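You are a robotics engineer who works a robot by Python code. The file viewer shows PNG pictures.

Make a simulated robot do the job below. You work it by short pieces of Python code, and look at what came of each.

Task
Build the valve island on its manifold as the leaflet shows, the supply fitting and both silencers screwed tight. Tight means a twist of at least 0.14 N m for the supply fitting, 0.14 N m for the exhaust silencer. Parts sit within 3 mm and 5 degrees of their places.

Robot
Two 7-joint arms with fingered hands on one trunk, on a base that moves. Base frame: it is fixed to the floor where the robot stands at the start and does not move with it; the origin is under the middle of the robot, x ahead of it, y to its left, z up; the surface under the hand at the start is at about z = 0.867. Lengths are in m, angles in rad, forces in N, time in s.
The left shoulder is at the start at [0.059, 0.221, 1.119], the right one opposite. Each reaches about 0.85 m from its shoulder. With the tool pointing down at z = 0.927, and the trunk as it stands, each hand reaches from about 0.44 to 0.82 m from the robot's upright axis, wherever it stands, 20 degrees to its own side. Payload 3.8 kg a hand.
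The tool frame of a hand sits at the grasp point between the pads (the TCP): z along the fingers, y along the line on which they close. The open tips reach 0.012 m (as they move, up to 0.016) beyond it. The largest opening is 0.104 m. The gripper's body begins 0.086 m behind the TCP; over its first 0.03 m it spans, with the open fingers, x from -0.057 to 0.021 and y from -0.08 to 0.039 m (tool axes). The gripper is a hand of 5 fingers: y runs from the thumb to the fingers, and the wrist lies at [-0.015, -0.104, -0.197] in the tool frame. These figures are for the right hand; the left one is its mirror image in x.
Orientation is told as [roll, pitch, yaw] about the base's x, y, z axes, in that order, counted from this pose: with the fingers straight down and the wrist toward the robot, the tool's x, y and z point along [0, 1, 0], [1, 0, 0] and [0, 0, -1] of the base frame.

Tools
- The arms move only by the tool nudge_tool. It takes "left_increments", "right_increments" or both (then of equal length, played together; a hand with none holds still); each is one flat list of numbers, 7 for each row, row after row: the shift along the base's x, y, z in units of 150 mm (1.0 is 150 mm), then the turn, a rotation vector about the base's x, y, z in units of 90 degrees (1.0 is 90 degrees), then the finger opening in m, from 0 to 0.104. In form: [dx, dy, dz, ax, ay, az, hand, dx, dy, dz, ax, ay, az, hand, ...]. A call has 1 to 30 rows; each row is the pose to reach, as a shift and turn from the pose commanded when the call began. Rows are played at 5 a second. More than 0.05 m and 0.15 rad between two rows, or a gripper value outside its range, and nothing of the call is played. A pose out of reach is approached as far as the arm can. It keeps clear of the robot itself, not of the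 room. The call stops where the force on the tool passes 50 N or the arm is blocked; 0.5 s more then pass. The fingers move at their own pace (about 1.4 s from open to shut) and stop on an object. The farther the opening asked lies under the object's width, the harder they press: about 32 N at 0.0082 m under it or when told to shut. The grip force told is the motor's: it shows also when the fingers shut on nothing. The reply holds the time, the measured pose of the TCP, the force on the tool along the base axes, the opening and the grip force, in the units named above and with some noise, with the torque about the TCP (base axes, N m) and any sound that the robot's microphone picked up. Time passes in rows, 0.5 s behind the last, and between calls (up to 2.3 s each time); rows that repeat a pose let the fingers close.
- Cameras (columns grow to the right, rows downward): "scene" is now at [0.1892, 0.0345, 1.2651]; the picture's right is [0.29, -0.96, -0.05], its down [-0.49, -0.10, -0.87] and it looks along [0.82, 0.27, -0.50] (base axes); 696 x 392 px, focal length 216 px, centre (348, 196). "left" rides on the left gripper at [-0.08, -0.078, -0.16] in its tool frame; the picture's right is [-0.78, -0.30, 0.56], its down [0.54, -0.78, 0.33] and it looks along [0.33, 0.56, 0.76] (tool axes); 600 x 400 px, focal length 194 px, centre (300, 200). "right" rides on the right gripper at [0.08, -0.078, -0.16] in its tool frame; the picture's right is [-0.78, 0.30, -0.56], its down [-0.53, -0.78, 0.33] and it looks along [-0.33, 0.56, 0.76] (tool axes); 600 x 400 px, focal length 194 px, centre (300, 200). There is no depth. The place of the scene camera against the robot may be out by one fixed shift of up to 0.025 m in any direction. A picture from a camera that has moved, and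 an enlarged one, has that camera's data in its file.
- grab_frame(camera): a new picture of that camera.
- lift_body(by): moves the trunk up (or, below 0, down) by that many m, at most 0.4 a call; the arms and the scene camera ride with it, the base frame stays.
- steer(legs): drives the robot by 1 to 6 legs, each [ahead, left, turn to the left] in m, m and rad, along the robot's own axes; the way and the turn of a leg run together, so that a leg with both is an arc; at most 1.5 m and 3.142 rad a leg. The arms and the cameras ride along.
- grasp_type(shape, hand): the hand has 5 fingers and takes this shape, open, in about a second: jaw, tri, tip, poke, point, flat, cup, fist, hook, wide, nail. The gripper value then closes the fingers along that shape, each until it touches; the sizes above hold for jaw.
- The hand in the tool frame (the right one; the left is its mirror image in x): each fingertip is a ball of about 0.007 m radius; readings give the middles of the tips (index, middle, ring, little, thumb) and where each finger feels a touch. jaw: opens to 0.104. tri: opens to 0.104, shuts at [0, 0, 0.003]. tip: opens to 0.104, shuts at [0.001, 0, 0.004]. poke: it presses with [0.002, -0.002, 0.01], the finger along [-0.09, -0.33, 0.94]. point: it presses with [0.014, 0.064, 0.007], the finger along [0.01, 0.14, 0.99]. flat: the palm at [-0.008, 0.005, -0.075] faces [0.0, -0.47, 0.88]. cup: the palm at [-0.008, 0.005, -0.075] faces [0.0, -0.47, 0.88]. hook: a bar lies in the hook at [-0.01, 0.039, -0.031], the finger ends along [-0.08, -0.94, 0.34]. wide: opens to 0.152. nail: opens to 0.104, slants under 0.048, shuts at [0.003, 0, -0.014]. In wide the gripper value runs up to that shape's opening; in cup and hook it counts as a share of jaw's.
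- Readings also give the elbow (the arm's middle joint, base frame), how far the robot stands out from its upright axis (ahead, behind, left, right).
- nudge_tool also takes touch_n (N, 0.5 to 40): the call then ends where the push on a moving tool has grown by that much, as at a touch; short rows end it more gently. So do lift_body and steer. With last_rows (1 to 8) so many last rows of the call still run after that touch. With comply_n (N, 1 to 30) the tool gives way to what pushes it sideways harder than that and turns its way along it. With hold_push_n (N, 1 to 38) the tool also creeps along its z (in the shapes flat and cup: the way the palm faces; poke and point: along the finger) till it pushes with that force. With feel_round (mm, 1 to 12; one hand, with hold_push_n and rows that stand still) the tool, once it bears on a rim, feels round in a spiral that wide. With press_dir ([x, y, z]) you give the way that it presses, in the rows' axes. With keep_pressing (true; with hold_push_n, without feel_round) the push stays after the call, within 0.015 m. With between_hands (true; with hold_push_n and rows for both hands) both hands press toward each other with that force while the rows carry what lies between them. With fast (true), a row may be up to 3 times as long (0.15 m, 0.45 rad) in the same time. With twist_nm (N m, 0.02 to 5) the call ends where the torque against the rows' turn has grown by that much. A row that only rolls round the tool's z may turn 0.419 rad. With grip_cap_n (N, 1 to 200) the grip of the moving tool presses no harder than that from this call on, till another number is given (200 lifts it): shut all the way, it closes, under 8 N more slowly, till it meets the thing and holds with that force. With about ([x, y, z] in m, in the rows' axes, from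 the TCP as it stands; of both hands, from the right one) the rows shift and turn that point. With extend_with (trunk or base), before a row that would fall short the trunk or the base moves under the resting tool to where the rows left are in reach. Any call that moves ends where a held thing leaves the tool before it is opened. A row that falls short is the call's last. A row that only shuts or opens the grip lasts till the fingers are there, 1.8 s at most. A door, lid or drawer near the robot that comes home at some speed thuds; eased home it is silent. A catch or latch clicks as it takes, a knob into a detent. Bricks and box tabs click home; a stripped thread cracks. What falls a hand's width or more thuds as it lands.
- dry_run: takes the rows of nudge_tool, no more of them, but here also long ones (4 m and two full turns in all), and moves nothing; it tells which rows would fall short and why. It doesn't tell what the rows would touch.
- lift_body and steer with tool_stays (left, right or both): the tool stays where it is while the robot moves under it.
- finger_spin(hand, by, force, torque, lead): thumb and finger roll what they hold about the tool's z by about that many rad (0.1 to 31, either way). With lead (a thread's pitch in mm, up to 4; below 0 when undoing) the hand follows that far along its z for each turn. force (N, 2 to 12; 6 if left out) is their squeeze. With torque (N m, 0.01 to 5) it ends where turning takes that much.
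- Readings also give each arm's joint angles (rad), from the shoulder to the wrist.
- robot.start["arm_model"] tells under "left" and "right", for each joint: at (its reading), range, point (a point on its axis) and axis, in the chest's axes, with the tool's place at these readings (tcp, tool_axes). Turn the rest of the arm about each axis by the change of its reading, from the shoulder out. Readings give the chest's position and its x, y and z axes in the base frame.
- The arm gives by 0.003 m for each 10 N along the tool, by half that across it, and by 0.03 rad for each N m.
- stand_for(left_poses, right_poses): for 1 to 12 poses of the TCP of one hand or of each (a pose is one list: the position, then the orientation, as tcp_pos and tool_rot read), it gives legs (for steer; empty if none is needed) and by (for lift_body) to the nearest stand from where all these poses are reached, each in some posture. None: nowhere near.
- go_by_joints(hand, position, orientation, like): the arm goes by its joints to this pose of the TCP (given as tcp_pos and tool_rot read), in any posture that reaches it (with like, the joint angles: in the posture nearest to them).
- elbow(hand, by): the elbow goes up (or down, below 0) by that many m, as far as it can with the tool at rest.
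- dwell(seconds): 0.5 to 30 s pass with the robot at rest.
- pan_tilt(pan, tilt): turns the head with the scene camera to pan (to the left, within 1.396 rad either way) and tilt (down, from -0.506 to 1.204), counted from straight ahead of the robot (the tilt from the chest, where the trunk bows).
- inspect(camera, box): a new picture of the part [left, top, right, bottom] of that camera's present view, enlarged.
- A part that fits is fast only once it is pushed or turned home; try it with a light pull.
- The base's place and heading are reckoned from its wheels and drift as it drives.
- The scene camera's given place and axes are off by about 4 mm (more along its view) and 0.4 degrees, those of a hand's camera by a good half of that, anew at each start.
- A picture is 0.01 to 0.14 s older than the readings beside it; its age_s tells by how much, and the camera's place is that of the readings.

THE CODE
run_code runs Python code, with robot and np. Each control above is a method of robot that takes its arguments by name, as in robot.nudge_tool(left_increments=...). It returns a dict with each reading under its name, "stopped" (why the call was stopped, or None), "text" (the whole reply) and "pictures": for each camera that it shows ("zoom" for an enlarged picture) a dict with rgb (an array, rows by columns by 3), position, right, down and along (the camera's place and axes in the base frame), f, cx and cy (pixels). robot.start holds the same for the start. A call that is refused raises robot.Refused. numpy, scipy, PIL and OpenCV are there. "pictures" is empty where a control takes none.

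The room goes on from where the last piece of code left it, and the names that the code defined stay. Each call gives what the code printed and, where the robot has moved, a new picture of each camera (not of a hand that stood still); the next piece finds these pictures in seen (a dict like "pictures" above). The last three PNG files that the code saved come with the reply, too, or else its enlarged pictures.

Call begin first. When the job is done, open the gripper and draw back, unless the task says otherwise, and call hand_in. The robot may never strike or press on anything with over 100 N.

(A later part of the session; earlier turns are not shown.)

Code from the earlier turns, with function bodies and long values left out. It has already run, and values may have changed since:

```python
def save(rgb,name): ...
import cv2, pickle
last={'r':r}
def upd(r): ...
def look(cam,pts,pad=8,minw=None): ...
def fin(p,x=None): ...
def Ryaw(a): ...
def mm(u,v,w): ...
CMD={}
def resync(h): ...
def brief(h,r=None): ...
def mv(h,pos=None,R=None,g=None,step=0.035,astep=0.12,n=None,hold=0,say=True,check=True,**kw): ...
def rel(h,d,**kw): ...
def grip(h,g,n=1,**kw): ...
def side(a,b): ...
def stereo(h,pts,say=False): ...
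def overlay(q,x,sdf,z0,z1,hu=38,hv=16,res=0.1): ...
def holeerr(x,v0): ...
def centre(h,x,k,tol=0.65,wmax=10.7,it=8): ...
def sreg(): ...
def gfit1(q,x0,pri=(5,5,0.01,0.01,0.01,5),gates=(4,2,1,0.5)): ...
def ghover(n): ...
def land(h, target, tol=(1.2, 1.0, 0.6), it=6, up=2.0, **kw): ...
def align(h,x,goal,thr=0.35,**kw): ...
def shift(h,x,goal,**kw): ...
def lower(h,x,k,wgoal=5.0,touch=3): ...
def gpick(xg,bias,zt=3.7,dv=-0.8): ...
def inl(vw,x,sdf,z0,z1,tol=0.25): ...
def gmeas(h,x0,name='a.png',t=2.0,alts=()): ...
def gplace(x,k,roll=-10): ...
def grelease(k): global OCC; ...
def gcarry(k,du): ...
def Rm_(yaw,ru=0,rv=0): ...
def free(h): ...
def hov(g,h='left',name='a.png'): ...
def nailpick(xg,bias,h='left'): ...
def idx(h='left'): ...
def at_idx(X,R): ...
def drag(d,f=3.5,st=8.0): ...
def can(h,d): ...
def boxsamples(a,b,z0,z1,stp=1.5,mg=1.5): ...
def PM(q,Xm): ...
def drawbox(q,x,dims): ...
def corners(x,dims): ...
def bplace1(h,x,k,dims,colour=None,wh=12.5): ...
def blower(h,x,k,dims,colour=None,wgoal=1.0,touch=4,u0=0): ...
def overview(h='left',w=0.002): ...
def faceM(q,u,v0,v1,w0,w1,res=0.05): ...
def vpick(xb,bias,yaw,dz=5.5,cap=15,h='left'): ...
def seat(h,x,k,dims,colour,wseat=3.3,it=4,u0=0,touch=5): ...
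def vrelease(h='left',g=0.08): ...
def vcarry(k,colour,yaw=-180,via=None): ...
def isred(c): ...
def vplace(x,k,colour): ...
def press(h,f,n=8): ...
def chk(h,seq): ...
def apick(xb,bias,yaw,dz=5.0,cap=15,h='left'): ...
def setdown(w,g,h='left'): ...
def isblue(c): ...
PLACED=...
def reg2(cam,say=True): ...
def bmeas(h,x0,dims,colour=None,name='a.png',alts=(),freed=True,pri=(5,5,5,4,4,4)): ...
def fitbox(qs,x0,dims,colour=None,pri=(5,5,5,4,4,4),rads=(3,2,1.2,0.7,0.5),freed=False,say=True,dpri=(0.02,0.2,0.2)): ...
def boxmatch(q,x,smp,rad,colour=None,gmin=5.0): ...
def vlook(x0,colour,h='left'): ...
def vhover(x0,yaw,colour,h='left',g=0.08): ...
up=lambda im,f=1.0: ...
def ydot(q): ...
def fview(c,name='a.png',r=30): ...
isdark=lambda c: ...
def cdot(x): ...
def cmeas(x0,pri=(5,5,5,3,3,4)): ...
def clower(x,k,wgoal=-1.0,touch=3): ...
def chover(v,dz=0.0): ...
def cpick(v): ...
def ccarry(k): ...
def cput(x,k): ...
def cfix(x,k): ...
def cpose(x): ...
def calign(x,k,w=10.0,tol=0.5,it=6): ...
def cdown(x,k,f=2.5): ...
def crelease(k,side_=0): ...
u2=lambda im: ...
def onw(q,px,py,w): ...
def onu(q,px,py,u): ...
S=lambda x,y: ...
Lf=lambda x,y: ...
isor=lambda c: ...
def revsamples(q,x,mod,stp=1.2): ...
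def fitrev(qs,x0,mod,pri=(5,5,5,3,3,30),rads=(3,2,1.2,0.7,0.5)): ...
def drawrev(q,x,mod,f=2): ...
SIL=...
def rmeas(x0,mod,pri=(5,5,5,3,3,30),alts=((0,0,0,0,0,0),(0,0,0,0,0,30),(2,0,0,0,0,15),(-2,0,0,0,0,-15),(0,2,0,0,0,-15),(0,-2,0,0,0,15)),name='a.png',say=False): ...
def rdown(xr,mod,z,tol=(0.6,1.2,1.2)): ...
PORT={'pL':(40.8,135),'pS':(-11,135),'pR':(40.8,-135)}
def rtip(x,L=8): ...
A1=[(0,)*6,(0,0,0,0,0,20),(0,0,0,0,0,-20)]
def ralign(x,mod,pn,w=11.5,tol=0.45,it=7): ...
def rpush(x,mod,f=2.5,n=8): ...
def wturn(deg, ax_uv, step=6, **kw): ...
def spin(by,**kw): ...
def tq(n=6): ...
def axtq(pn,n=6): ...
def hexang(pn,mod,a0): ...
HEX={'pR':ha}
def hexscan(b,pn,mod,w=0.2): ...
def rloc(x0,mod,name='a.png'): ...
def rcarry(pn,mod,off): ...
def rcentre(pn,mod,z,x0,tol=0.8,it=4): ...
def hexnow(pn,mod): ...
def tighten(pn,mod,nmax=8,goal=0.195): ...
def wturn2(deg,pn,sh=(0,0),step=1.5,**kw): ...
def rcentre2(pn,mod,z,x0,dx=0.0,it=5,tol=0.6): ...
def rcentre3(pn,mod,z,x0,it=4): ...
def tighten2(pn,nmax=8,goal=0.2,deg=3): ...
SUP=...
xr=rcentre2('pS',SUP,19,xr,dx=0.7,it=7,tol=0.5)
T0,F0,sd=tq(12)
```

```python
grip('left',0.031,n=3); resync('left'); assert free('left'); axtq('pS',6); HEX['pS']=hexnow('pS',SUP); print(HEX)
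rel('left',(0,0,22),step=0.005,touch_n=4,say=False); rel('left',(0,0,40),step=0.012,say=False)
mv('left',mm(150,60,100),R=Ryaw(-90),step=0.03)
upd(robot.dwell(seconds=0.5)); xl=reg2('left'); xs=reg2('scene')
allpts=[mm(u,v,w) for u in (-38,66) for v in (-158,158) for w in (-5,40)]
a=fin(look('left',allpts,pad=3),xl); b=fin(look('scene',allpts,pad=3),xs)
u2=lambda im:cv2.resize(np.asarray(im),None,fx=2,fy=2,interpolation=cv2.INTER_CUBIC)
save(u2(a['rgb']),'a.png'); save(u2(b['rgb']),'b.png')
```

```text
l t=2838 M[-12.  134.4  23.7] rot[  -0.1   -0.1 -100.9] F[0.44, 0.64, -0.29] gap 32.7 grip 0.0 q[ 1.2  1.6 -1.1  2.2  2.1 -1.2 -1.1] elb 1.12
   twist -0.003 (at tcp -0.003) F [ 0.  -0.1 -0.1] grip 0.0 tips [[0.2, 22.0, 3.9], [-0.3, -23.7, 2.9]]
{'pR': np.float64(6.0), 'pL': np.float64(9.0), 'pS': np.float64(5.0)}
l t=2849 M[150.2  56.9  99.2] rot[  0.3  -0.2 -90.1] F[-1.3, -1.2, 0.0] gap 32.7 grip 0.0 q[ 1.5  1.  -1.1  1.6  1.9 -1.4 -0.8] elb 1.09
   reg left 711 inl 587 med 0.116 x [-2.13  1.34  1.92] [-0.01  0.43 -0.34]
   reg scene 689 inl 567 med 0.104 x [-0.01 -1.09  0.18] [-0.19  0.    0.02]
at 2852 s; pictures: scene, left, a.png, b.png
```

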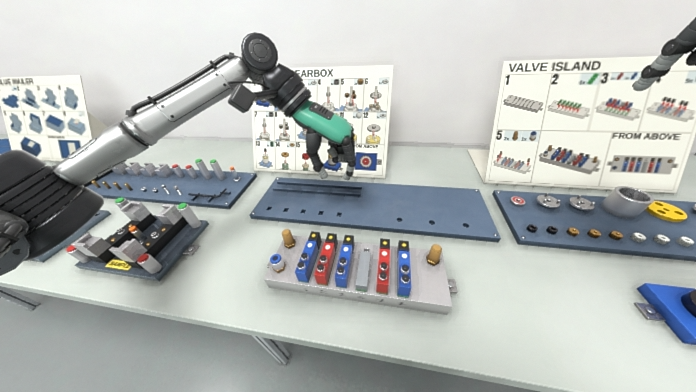

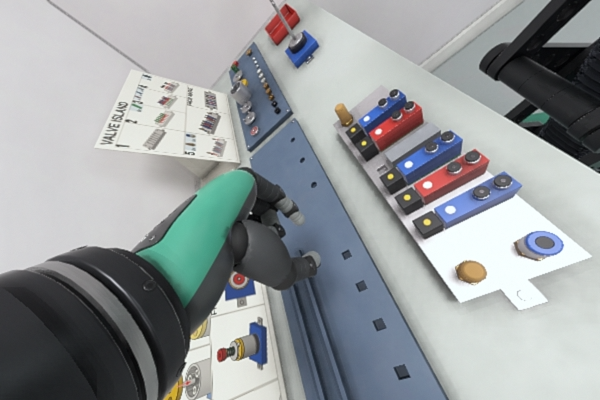

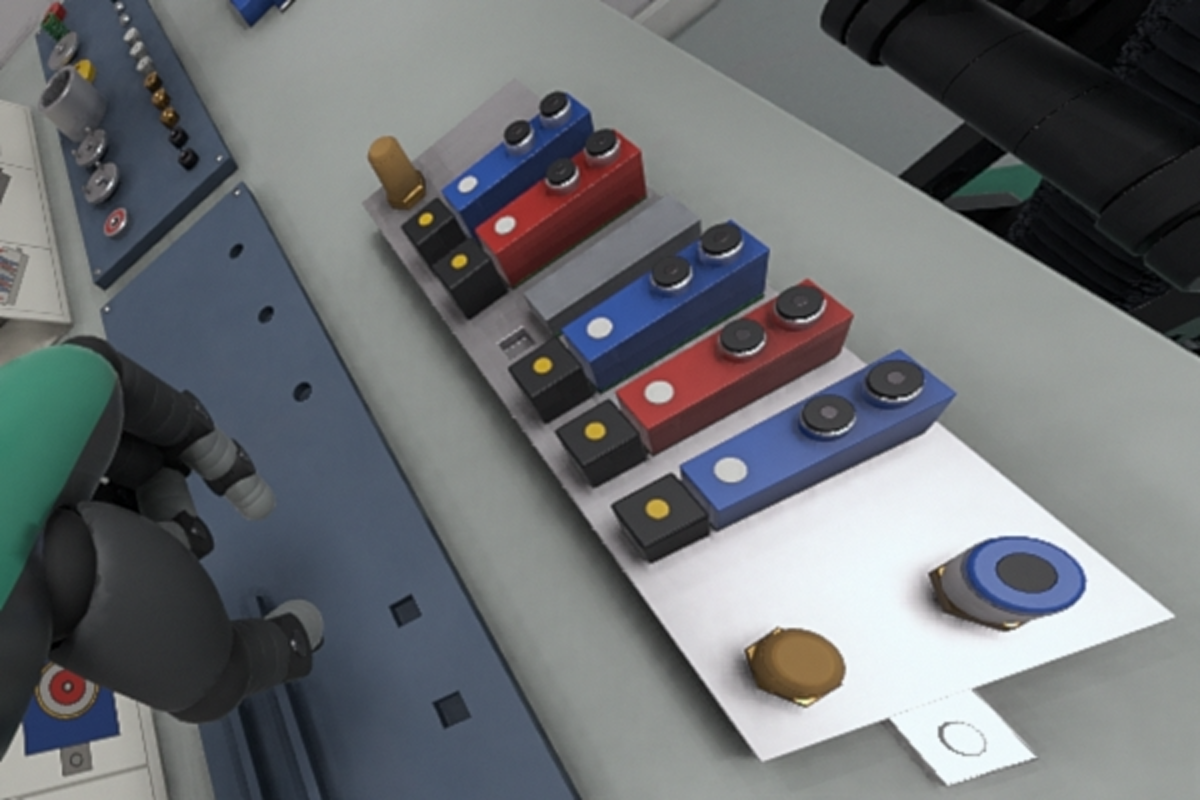

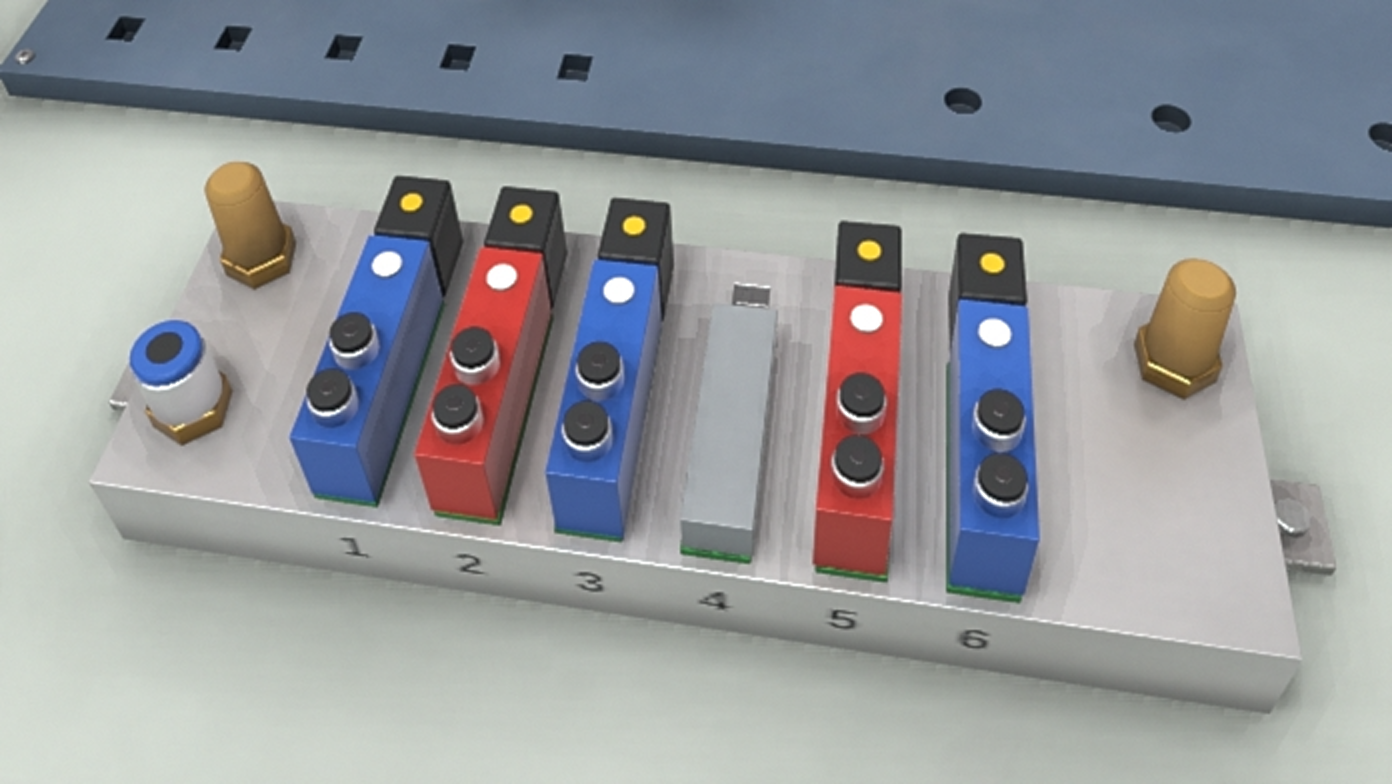

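```python
for xp,dims,col in PLACED:
    aa=fin(look('left',corners(xp,dims),pad=4),xl); bb=fin(look('scene',corners(xp,dims),pad=4),xs)
    x,n=fitbox([aa,bb],xp,dims,col,say=False,rads=(2,1.2,0.7,0.5),pri=(3,3,3,2,2,2)); print(np.round(xp[:3],1),'->',np.round(x-np.array(xp),1),n)
for pn,mod in (('pL',SIL),('pR',SIL),('pS',SUP)):
    pts=corners([*PORT[pn],-5,0,0,0],[14,14,48]); aa=fin(look('left',pts,pad=3),xl); bb=fin(look('scene',pts,pad=3),xs); h=hexscan(bb,pn,mod)
    x,n=fitrev([aa,bb],[*PORT[pn],0.3,0,0,h],mod,pri=(2,2,2,1,1,3),rads=(1.5,1,0.7,0.5)); print(pn,'hex',h,'was',HEX[pn],np.round(x,1),n)
s0=robot.start['pictures']['scene']; s1=robot.grab_frame(camera='scene')['pictures']['scene']
save(np.vstack([u2(s0['rgb']),u2(s1['rgb'])]),'a.png')
```

```text
[ 0.  82.5  3.2] -> [-0.   0.   0.2  0.2  0.  -0. ] 311
[ 0.  49.5  3.2] -> [ 0.   0.   0.1  0.1 -0.1 -0.2] 322
[ 0.  16.5  3.2] -> [-0.1 -0.2  0.1 -0.2  0.2  0.4] 302
[  0.  -16.5   3.4] -> [-0.1  0.  -0.3  0.2  0.4 -0.1] 200
[  0.  -49.5   3.2] -> [-0.1 -0.1  0.3 -0.2  0.2 -0.5] 288
[  0.  -82.5   3.2] -> [-0.2  0.   0.3  0.   0.2  0. ] 243
[ 44.9 -82.5   0.4] -> [-0.3  0.3  0.2  0.1  0.2  1. ] 94
[ 44.9 -49.5   0.4] -> [-0.2 -0.2  0.2 -0.4  0.1  1.2] 76
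[44.9 16.5  0.4] -> [-0.2 -0.1  0.1 -0.4  0.2 -1.2] 121
[44.9 49.5  0.4] -> [-0.3 -0.   0.1 -0.3  0.5 -1.2] 135
[44.9 82.5  0.4] -> [ 0.1  0.3  0.1  0.3 -0.8 -2.3] 101
pL hex 11.0 was 9.0 [ 40.1 134.9   1.4  -0.1   1.7   9.7] 117
pR hex 6.0 was 6.0 [  40.5 -134.5    1.7    1.     0.6    5.9] 143
pS hex 7.0 was 5.0 [-11.2 134.8   0.3  -0.5   0.3   7.8] 164
at 2867 s; pictures: a.png
```

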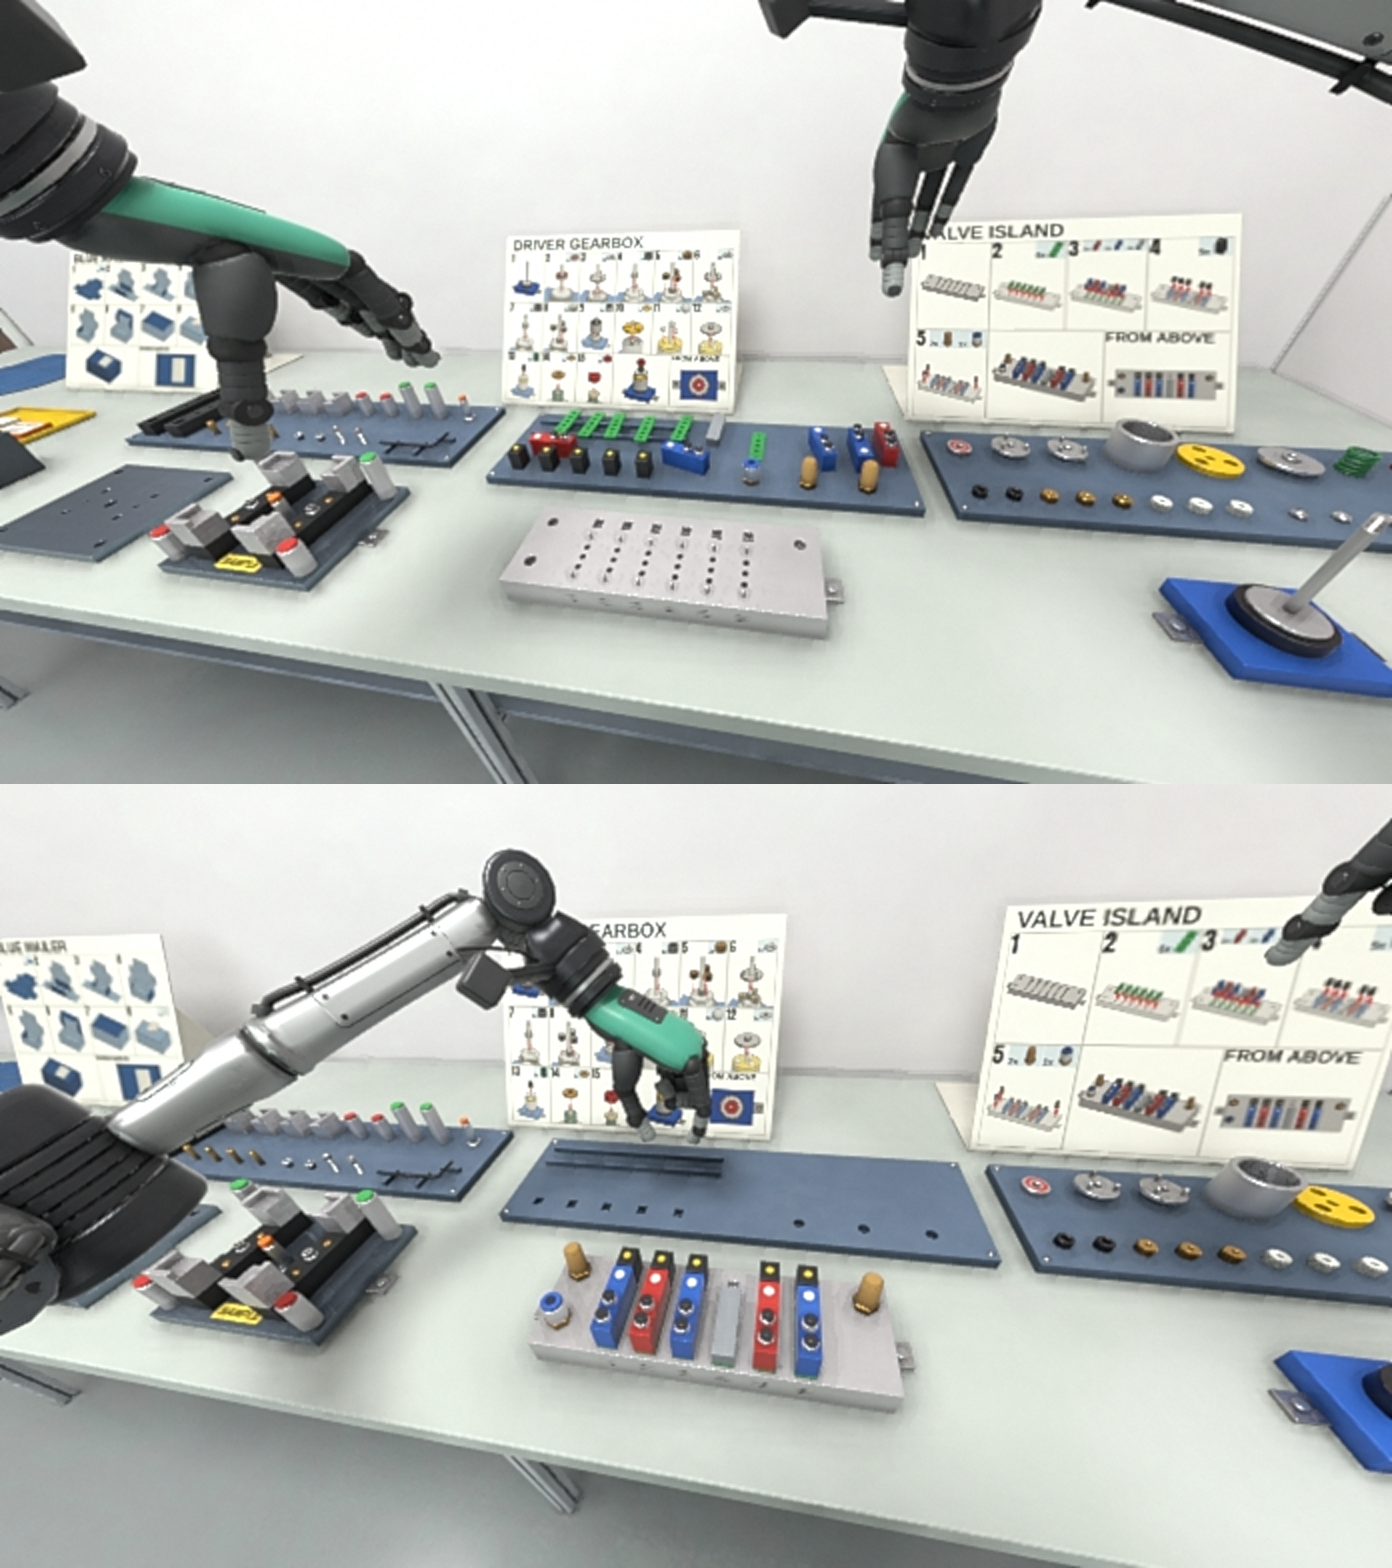

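```python
mv('left',mm(60,0,100),R=Ryaw(-135),g=0.002,say=False)
mv('left',mm(5,-16.5,75),R=Ryaw(-178),say=False)
mv('left',mm(5,-16.5,45),step=0.008,say=False)
mv('left',mm(5,-16.5,26),step=0.003,touch_n=2.5)
s=press('left',7,n=8); print('snap:',s)
a,b,tp=fview((5,-16.5,25))
rel('left',(0,0,25),step=0.006,say=False); rel('left',(0,0,40),step=0.015)
```

```text
l t=2876 M[  5.5 -16.1  27.3] rot[  -0.2    0.3 -178. ] F[-0.1, -0.1, 1.1] gap 0.2 grip 32.2 q[ 1.6  0.6 -1.4  1.7  2.1 -1.8 -1.8] elb 1.09 STOPPED: stopped in row 7 (left hand): the force on the tool changed by as much as was asked; the commanded pose now lies on the row's line, as far along as the tool got
l t=2878 M[  6.4 -16.2  27.1] rot[  -0.1    0.3 -178. ] F[0.02, 0.7, 6.02] gap 0.2 grip 32.4 q[ 1.6  0.6 -1.4  1.7  2.1 -1.8 -1.8] elb 1.09 | left_touch: [-, -, -, -, [0.0025, -0.0001, 0.0008]]
snap: False
   true tcp [  5.28 -16.65  26.62] read [  6.31 -16.14  27.12]
l t=2884 M[  6.5 -16.4  88.3] rot[  -0.1    0.3 -178. ] F[-1.1, 0.0, -0.2] gap 0.2 grip 32.1 q[ 1.7  0.6 -1.4  1.7  2.2 -1.9 -1.7] elb 1.13
at 2884 s; pictures: scene, left, a.png
```

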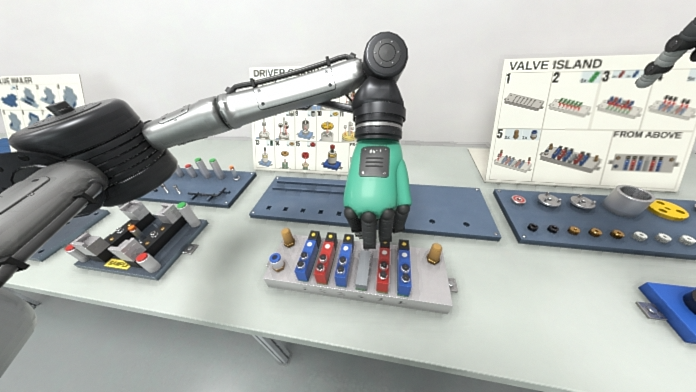

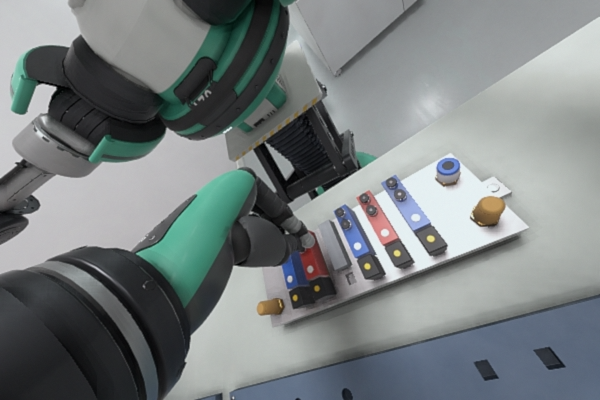

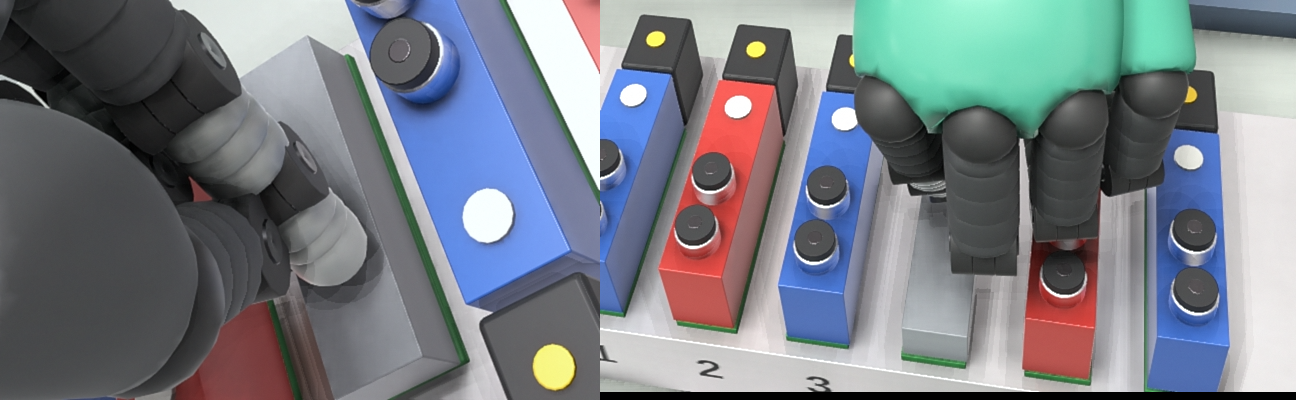

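```python
mv('left',mm(6,-10,130),g=0.09,step=0.02,say=False)
mv('left',mm(20,130,190),R=Ryaw(-120),step=0.03,hold=2)
upd(robot.dwell(seconds=2)); xs=reg2('scene')
b=fin(look('scene',allpts,pad=3),xs); save(u2(b['rgb']),'a.png')
print({pn:hexnow(pn,m) for pn,m in (('pL',SIL),('pR',SIL),('pS',SUP))}); brief('left'); brief('right')
```

```text
l t=2890 M[ 16.  128.9 190.3] rot[   0.2   -0.1 -120.3] F[-0.22, 0.07, -0.39] gap 92.1 grip 0.0 q[ 1.9  1.2 -1.3  1.9  2.4 -1.7 -1.1] elb 1.15
   reg scene 692 inl 568 med 0.109 x [-0.05 -1.2   0.11] [-0.2   0.    0.02]
{'pL': np.float64(11.0), 'pR': np.float64(6.0), 'pS': np.float64(8.0)}
l t=2892 M[ 15.7 129.4 190.1] rot[   0.2   -0.1 -120.3] F[-0.05, 0.23, -0.27] gap 92.1 grip 0.2 q[ 1.9  1.2 -1.3  1.9  2.4 -1.7 -1.1] elb 1.15
r t=2892 M[  85.4 -338.2  262.4] rot[ 0.2 -0.2  3. ] F[0.09, -0.12, 0.01] gap 97.5 grip 0.1 q[ 2.1  1.1 -1.4  1.9 -1.6  1.5 -2.5] elb 1.20
at 2902 s; pictures: scene, left, a.png
```

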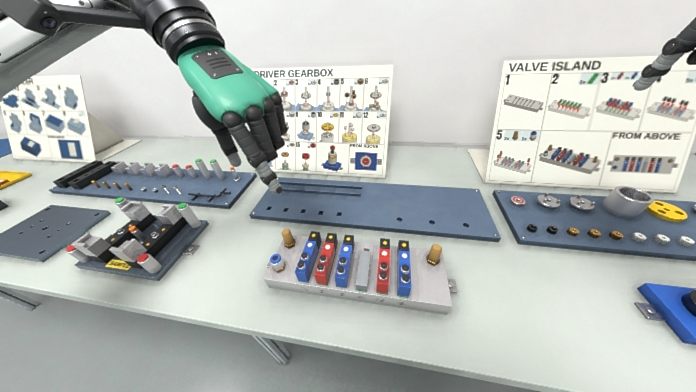

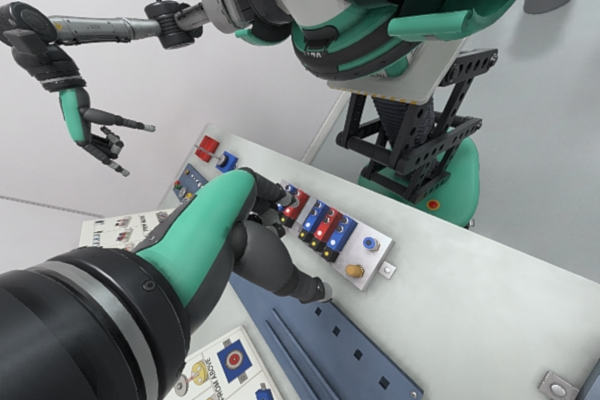

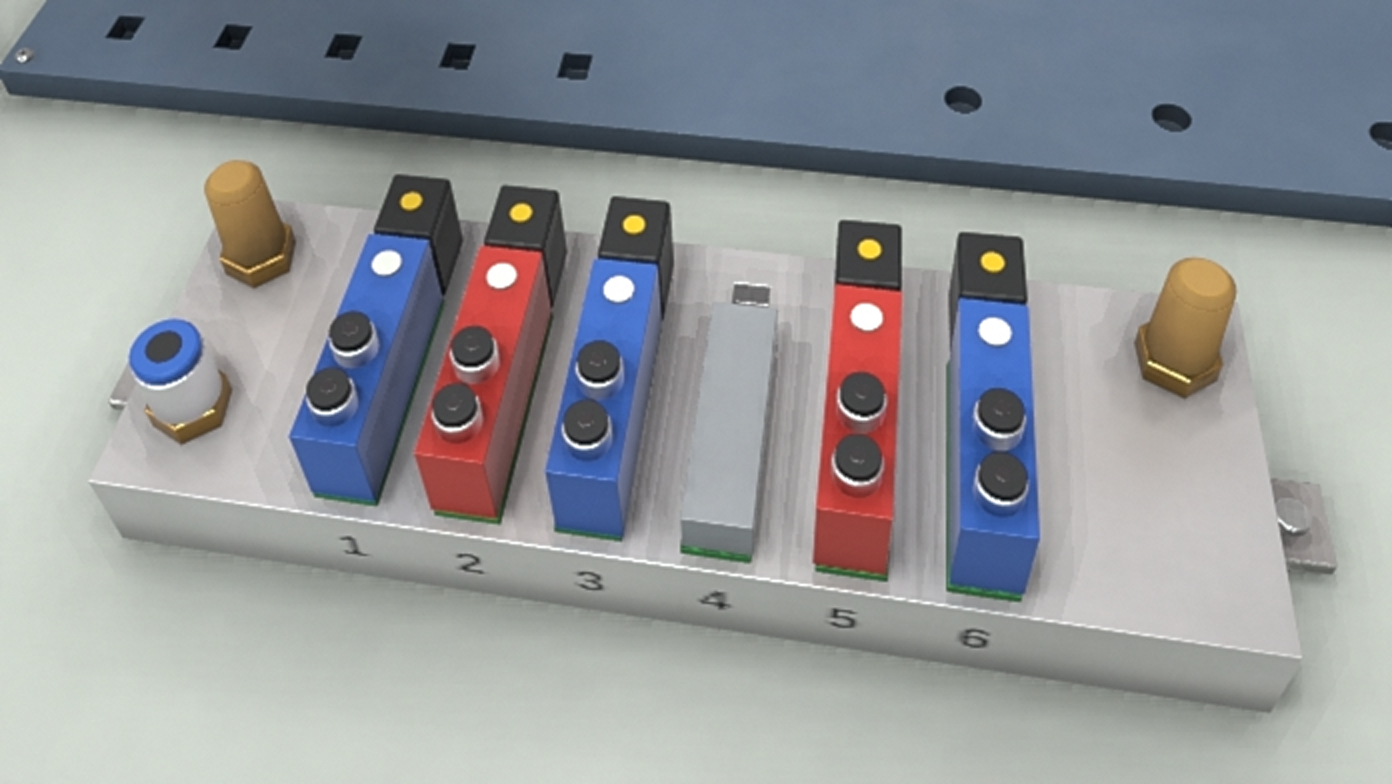

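Request:
hand_in()

```text
Handed in.
```

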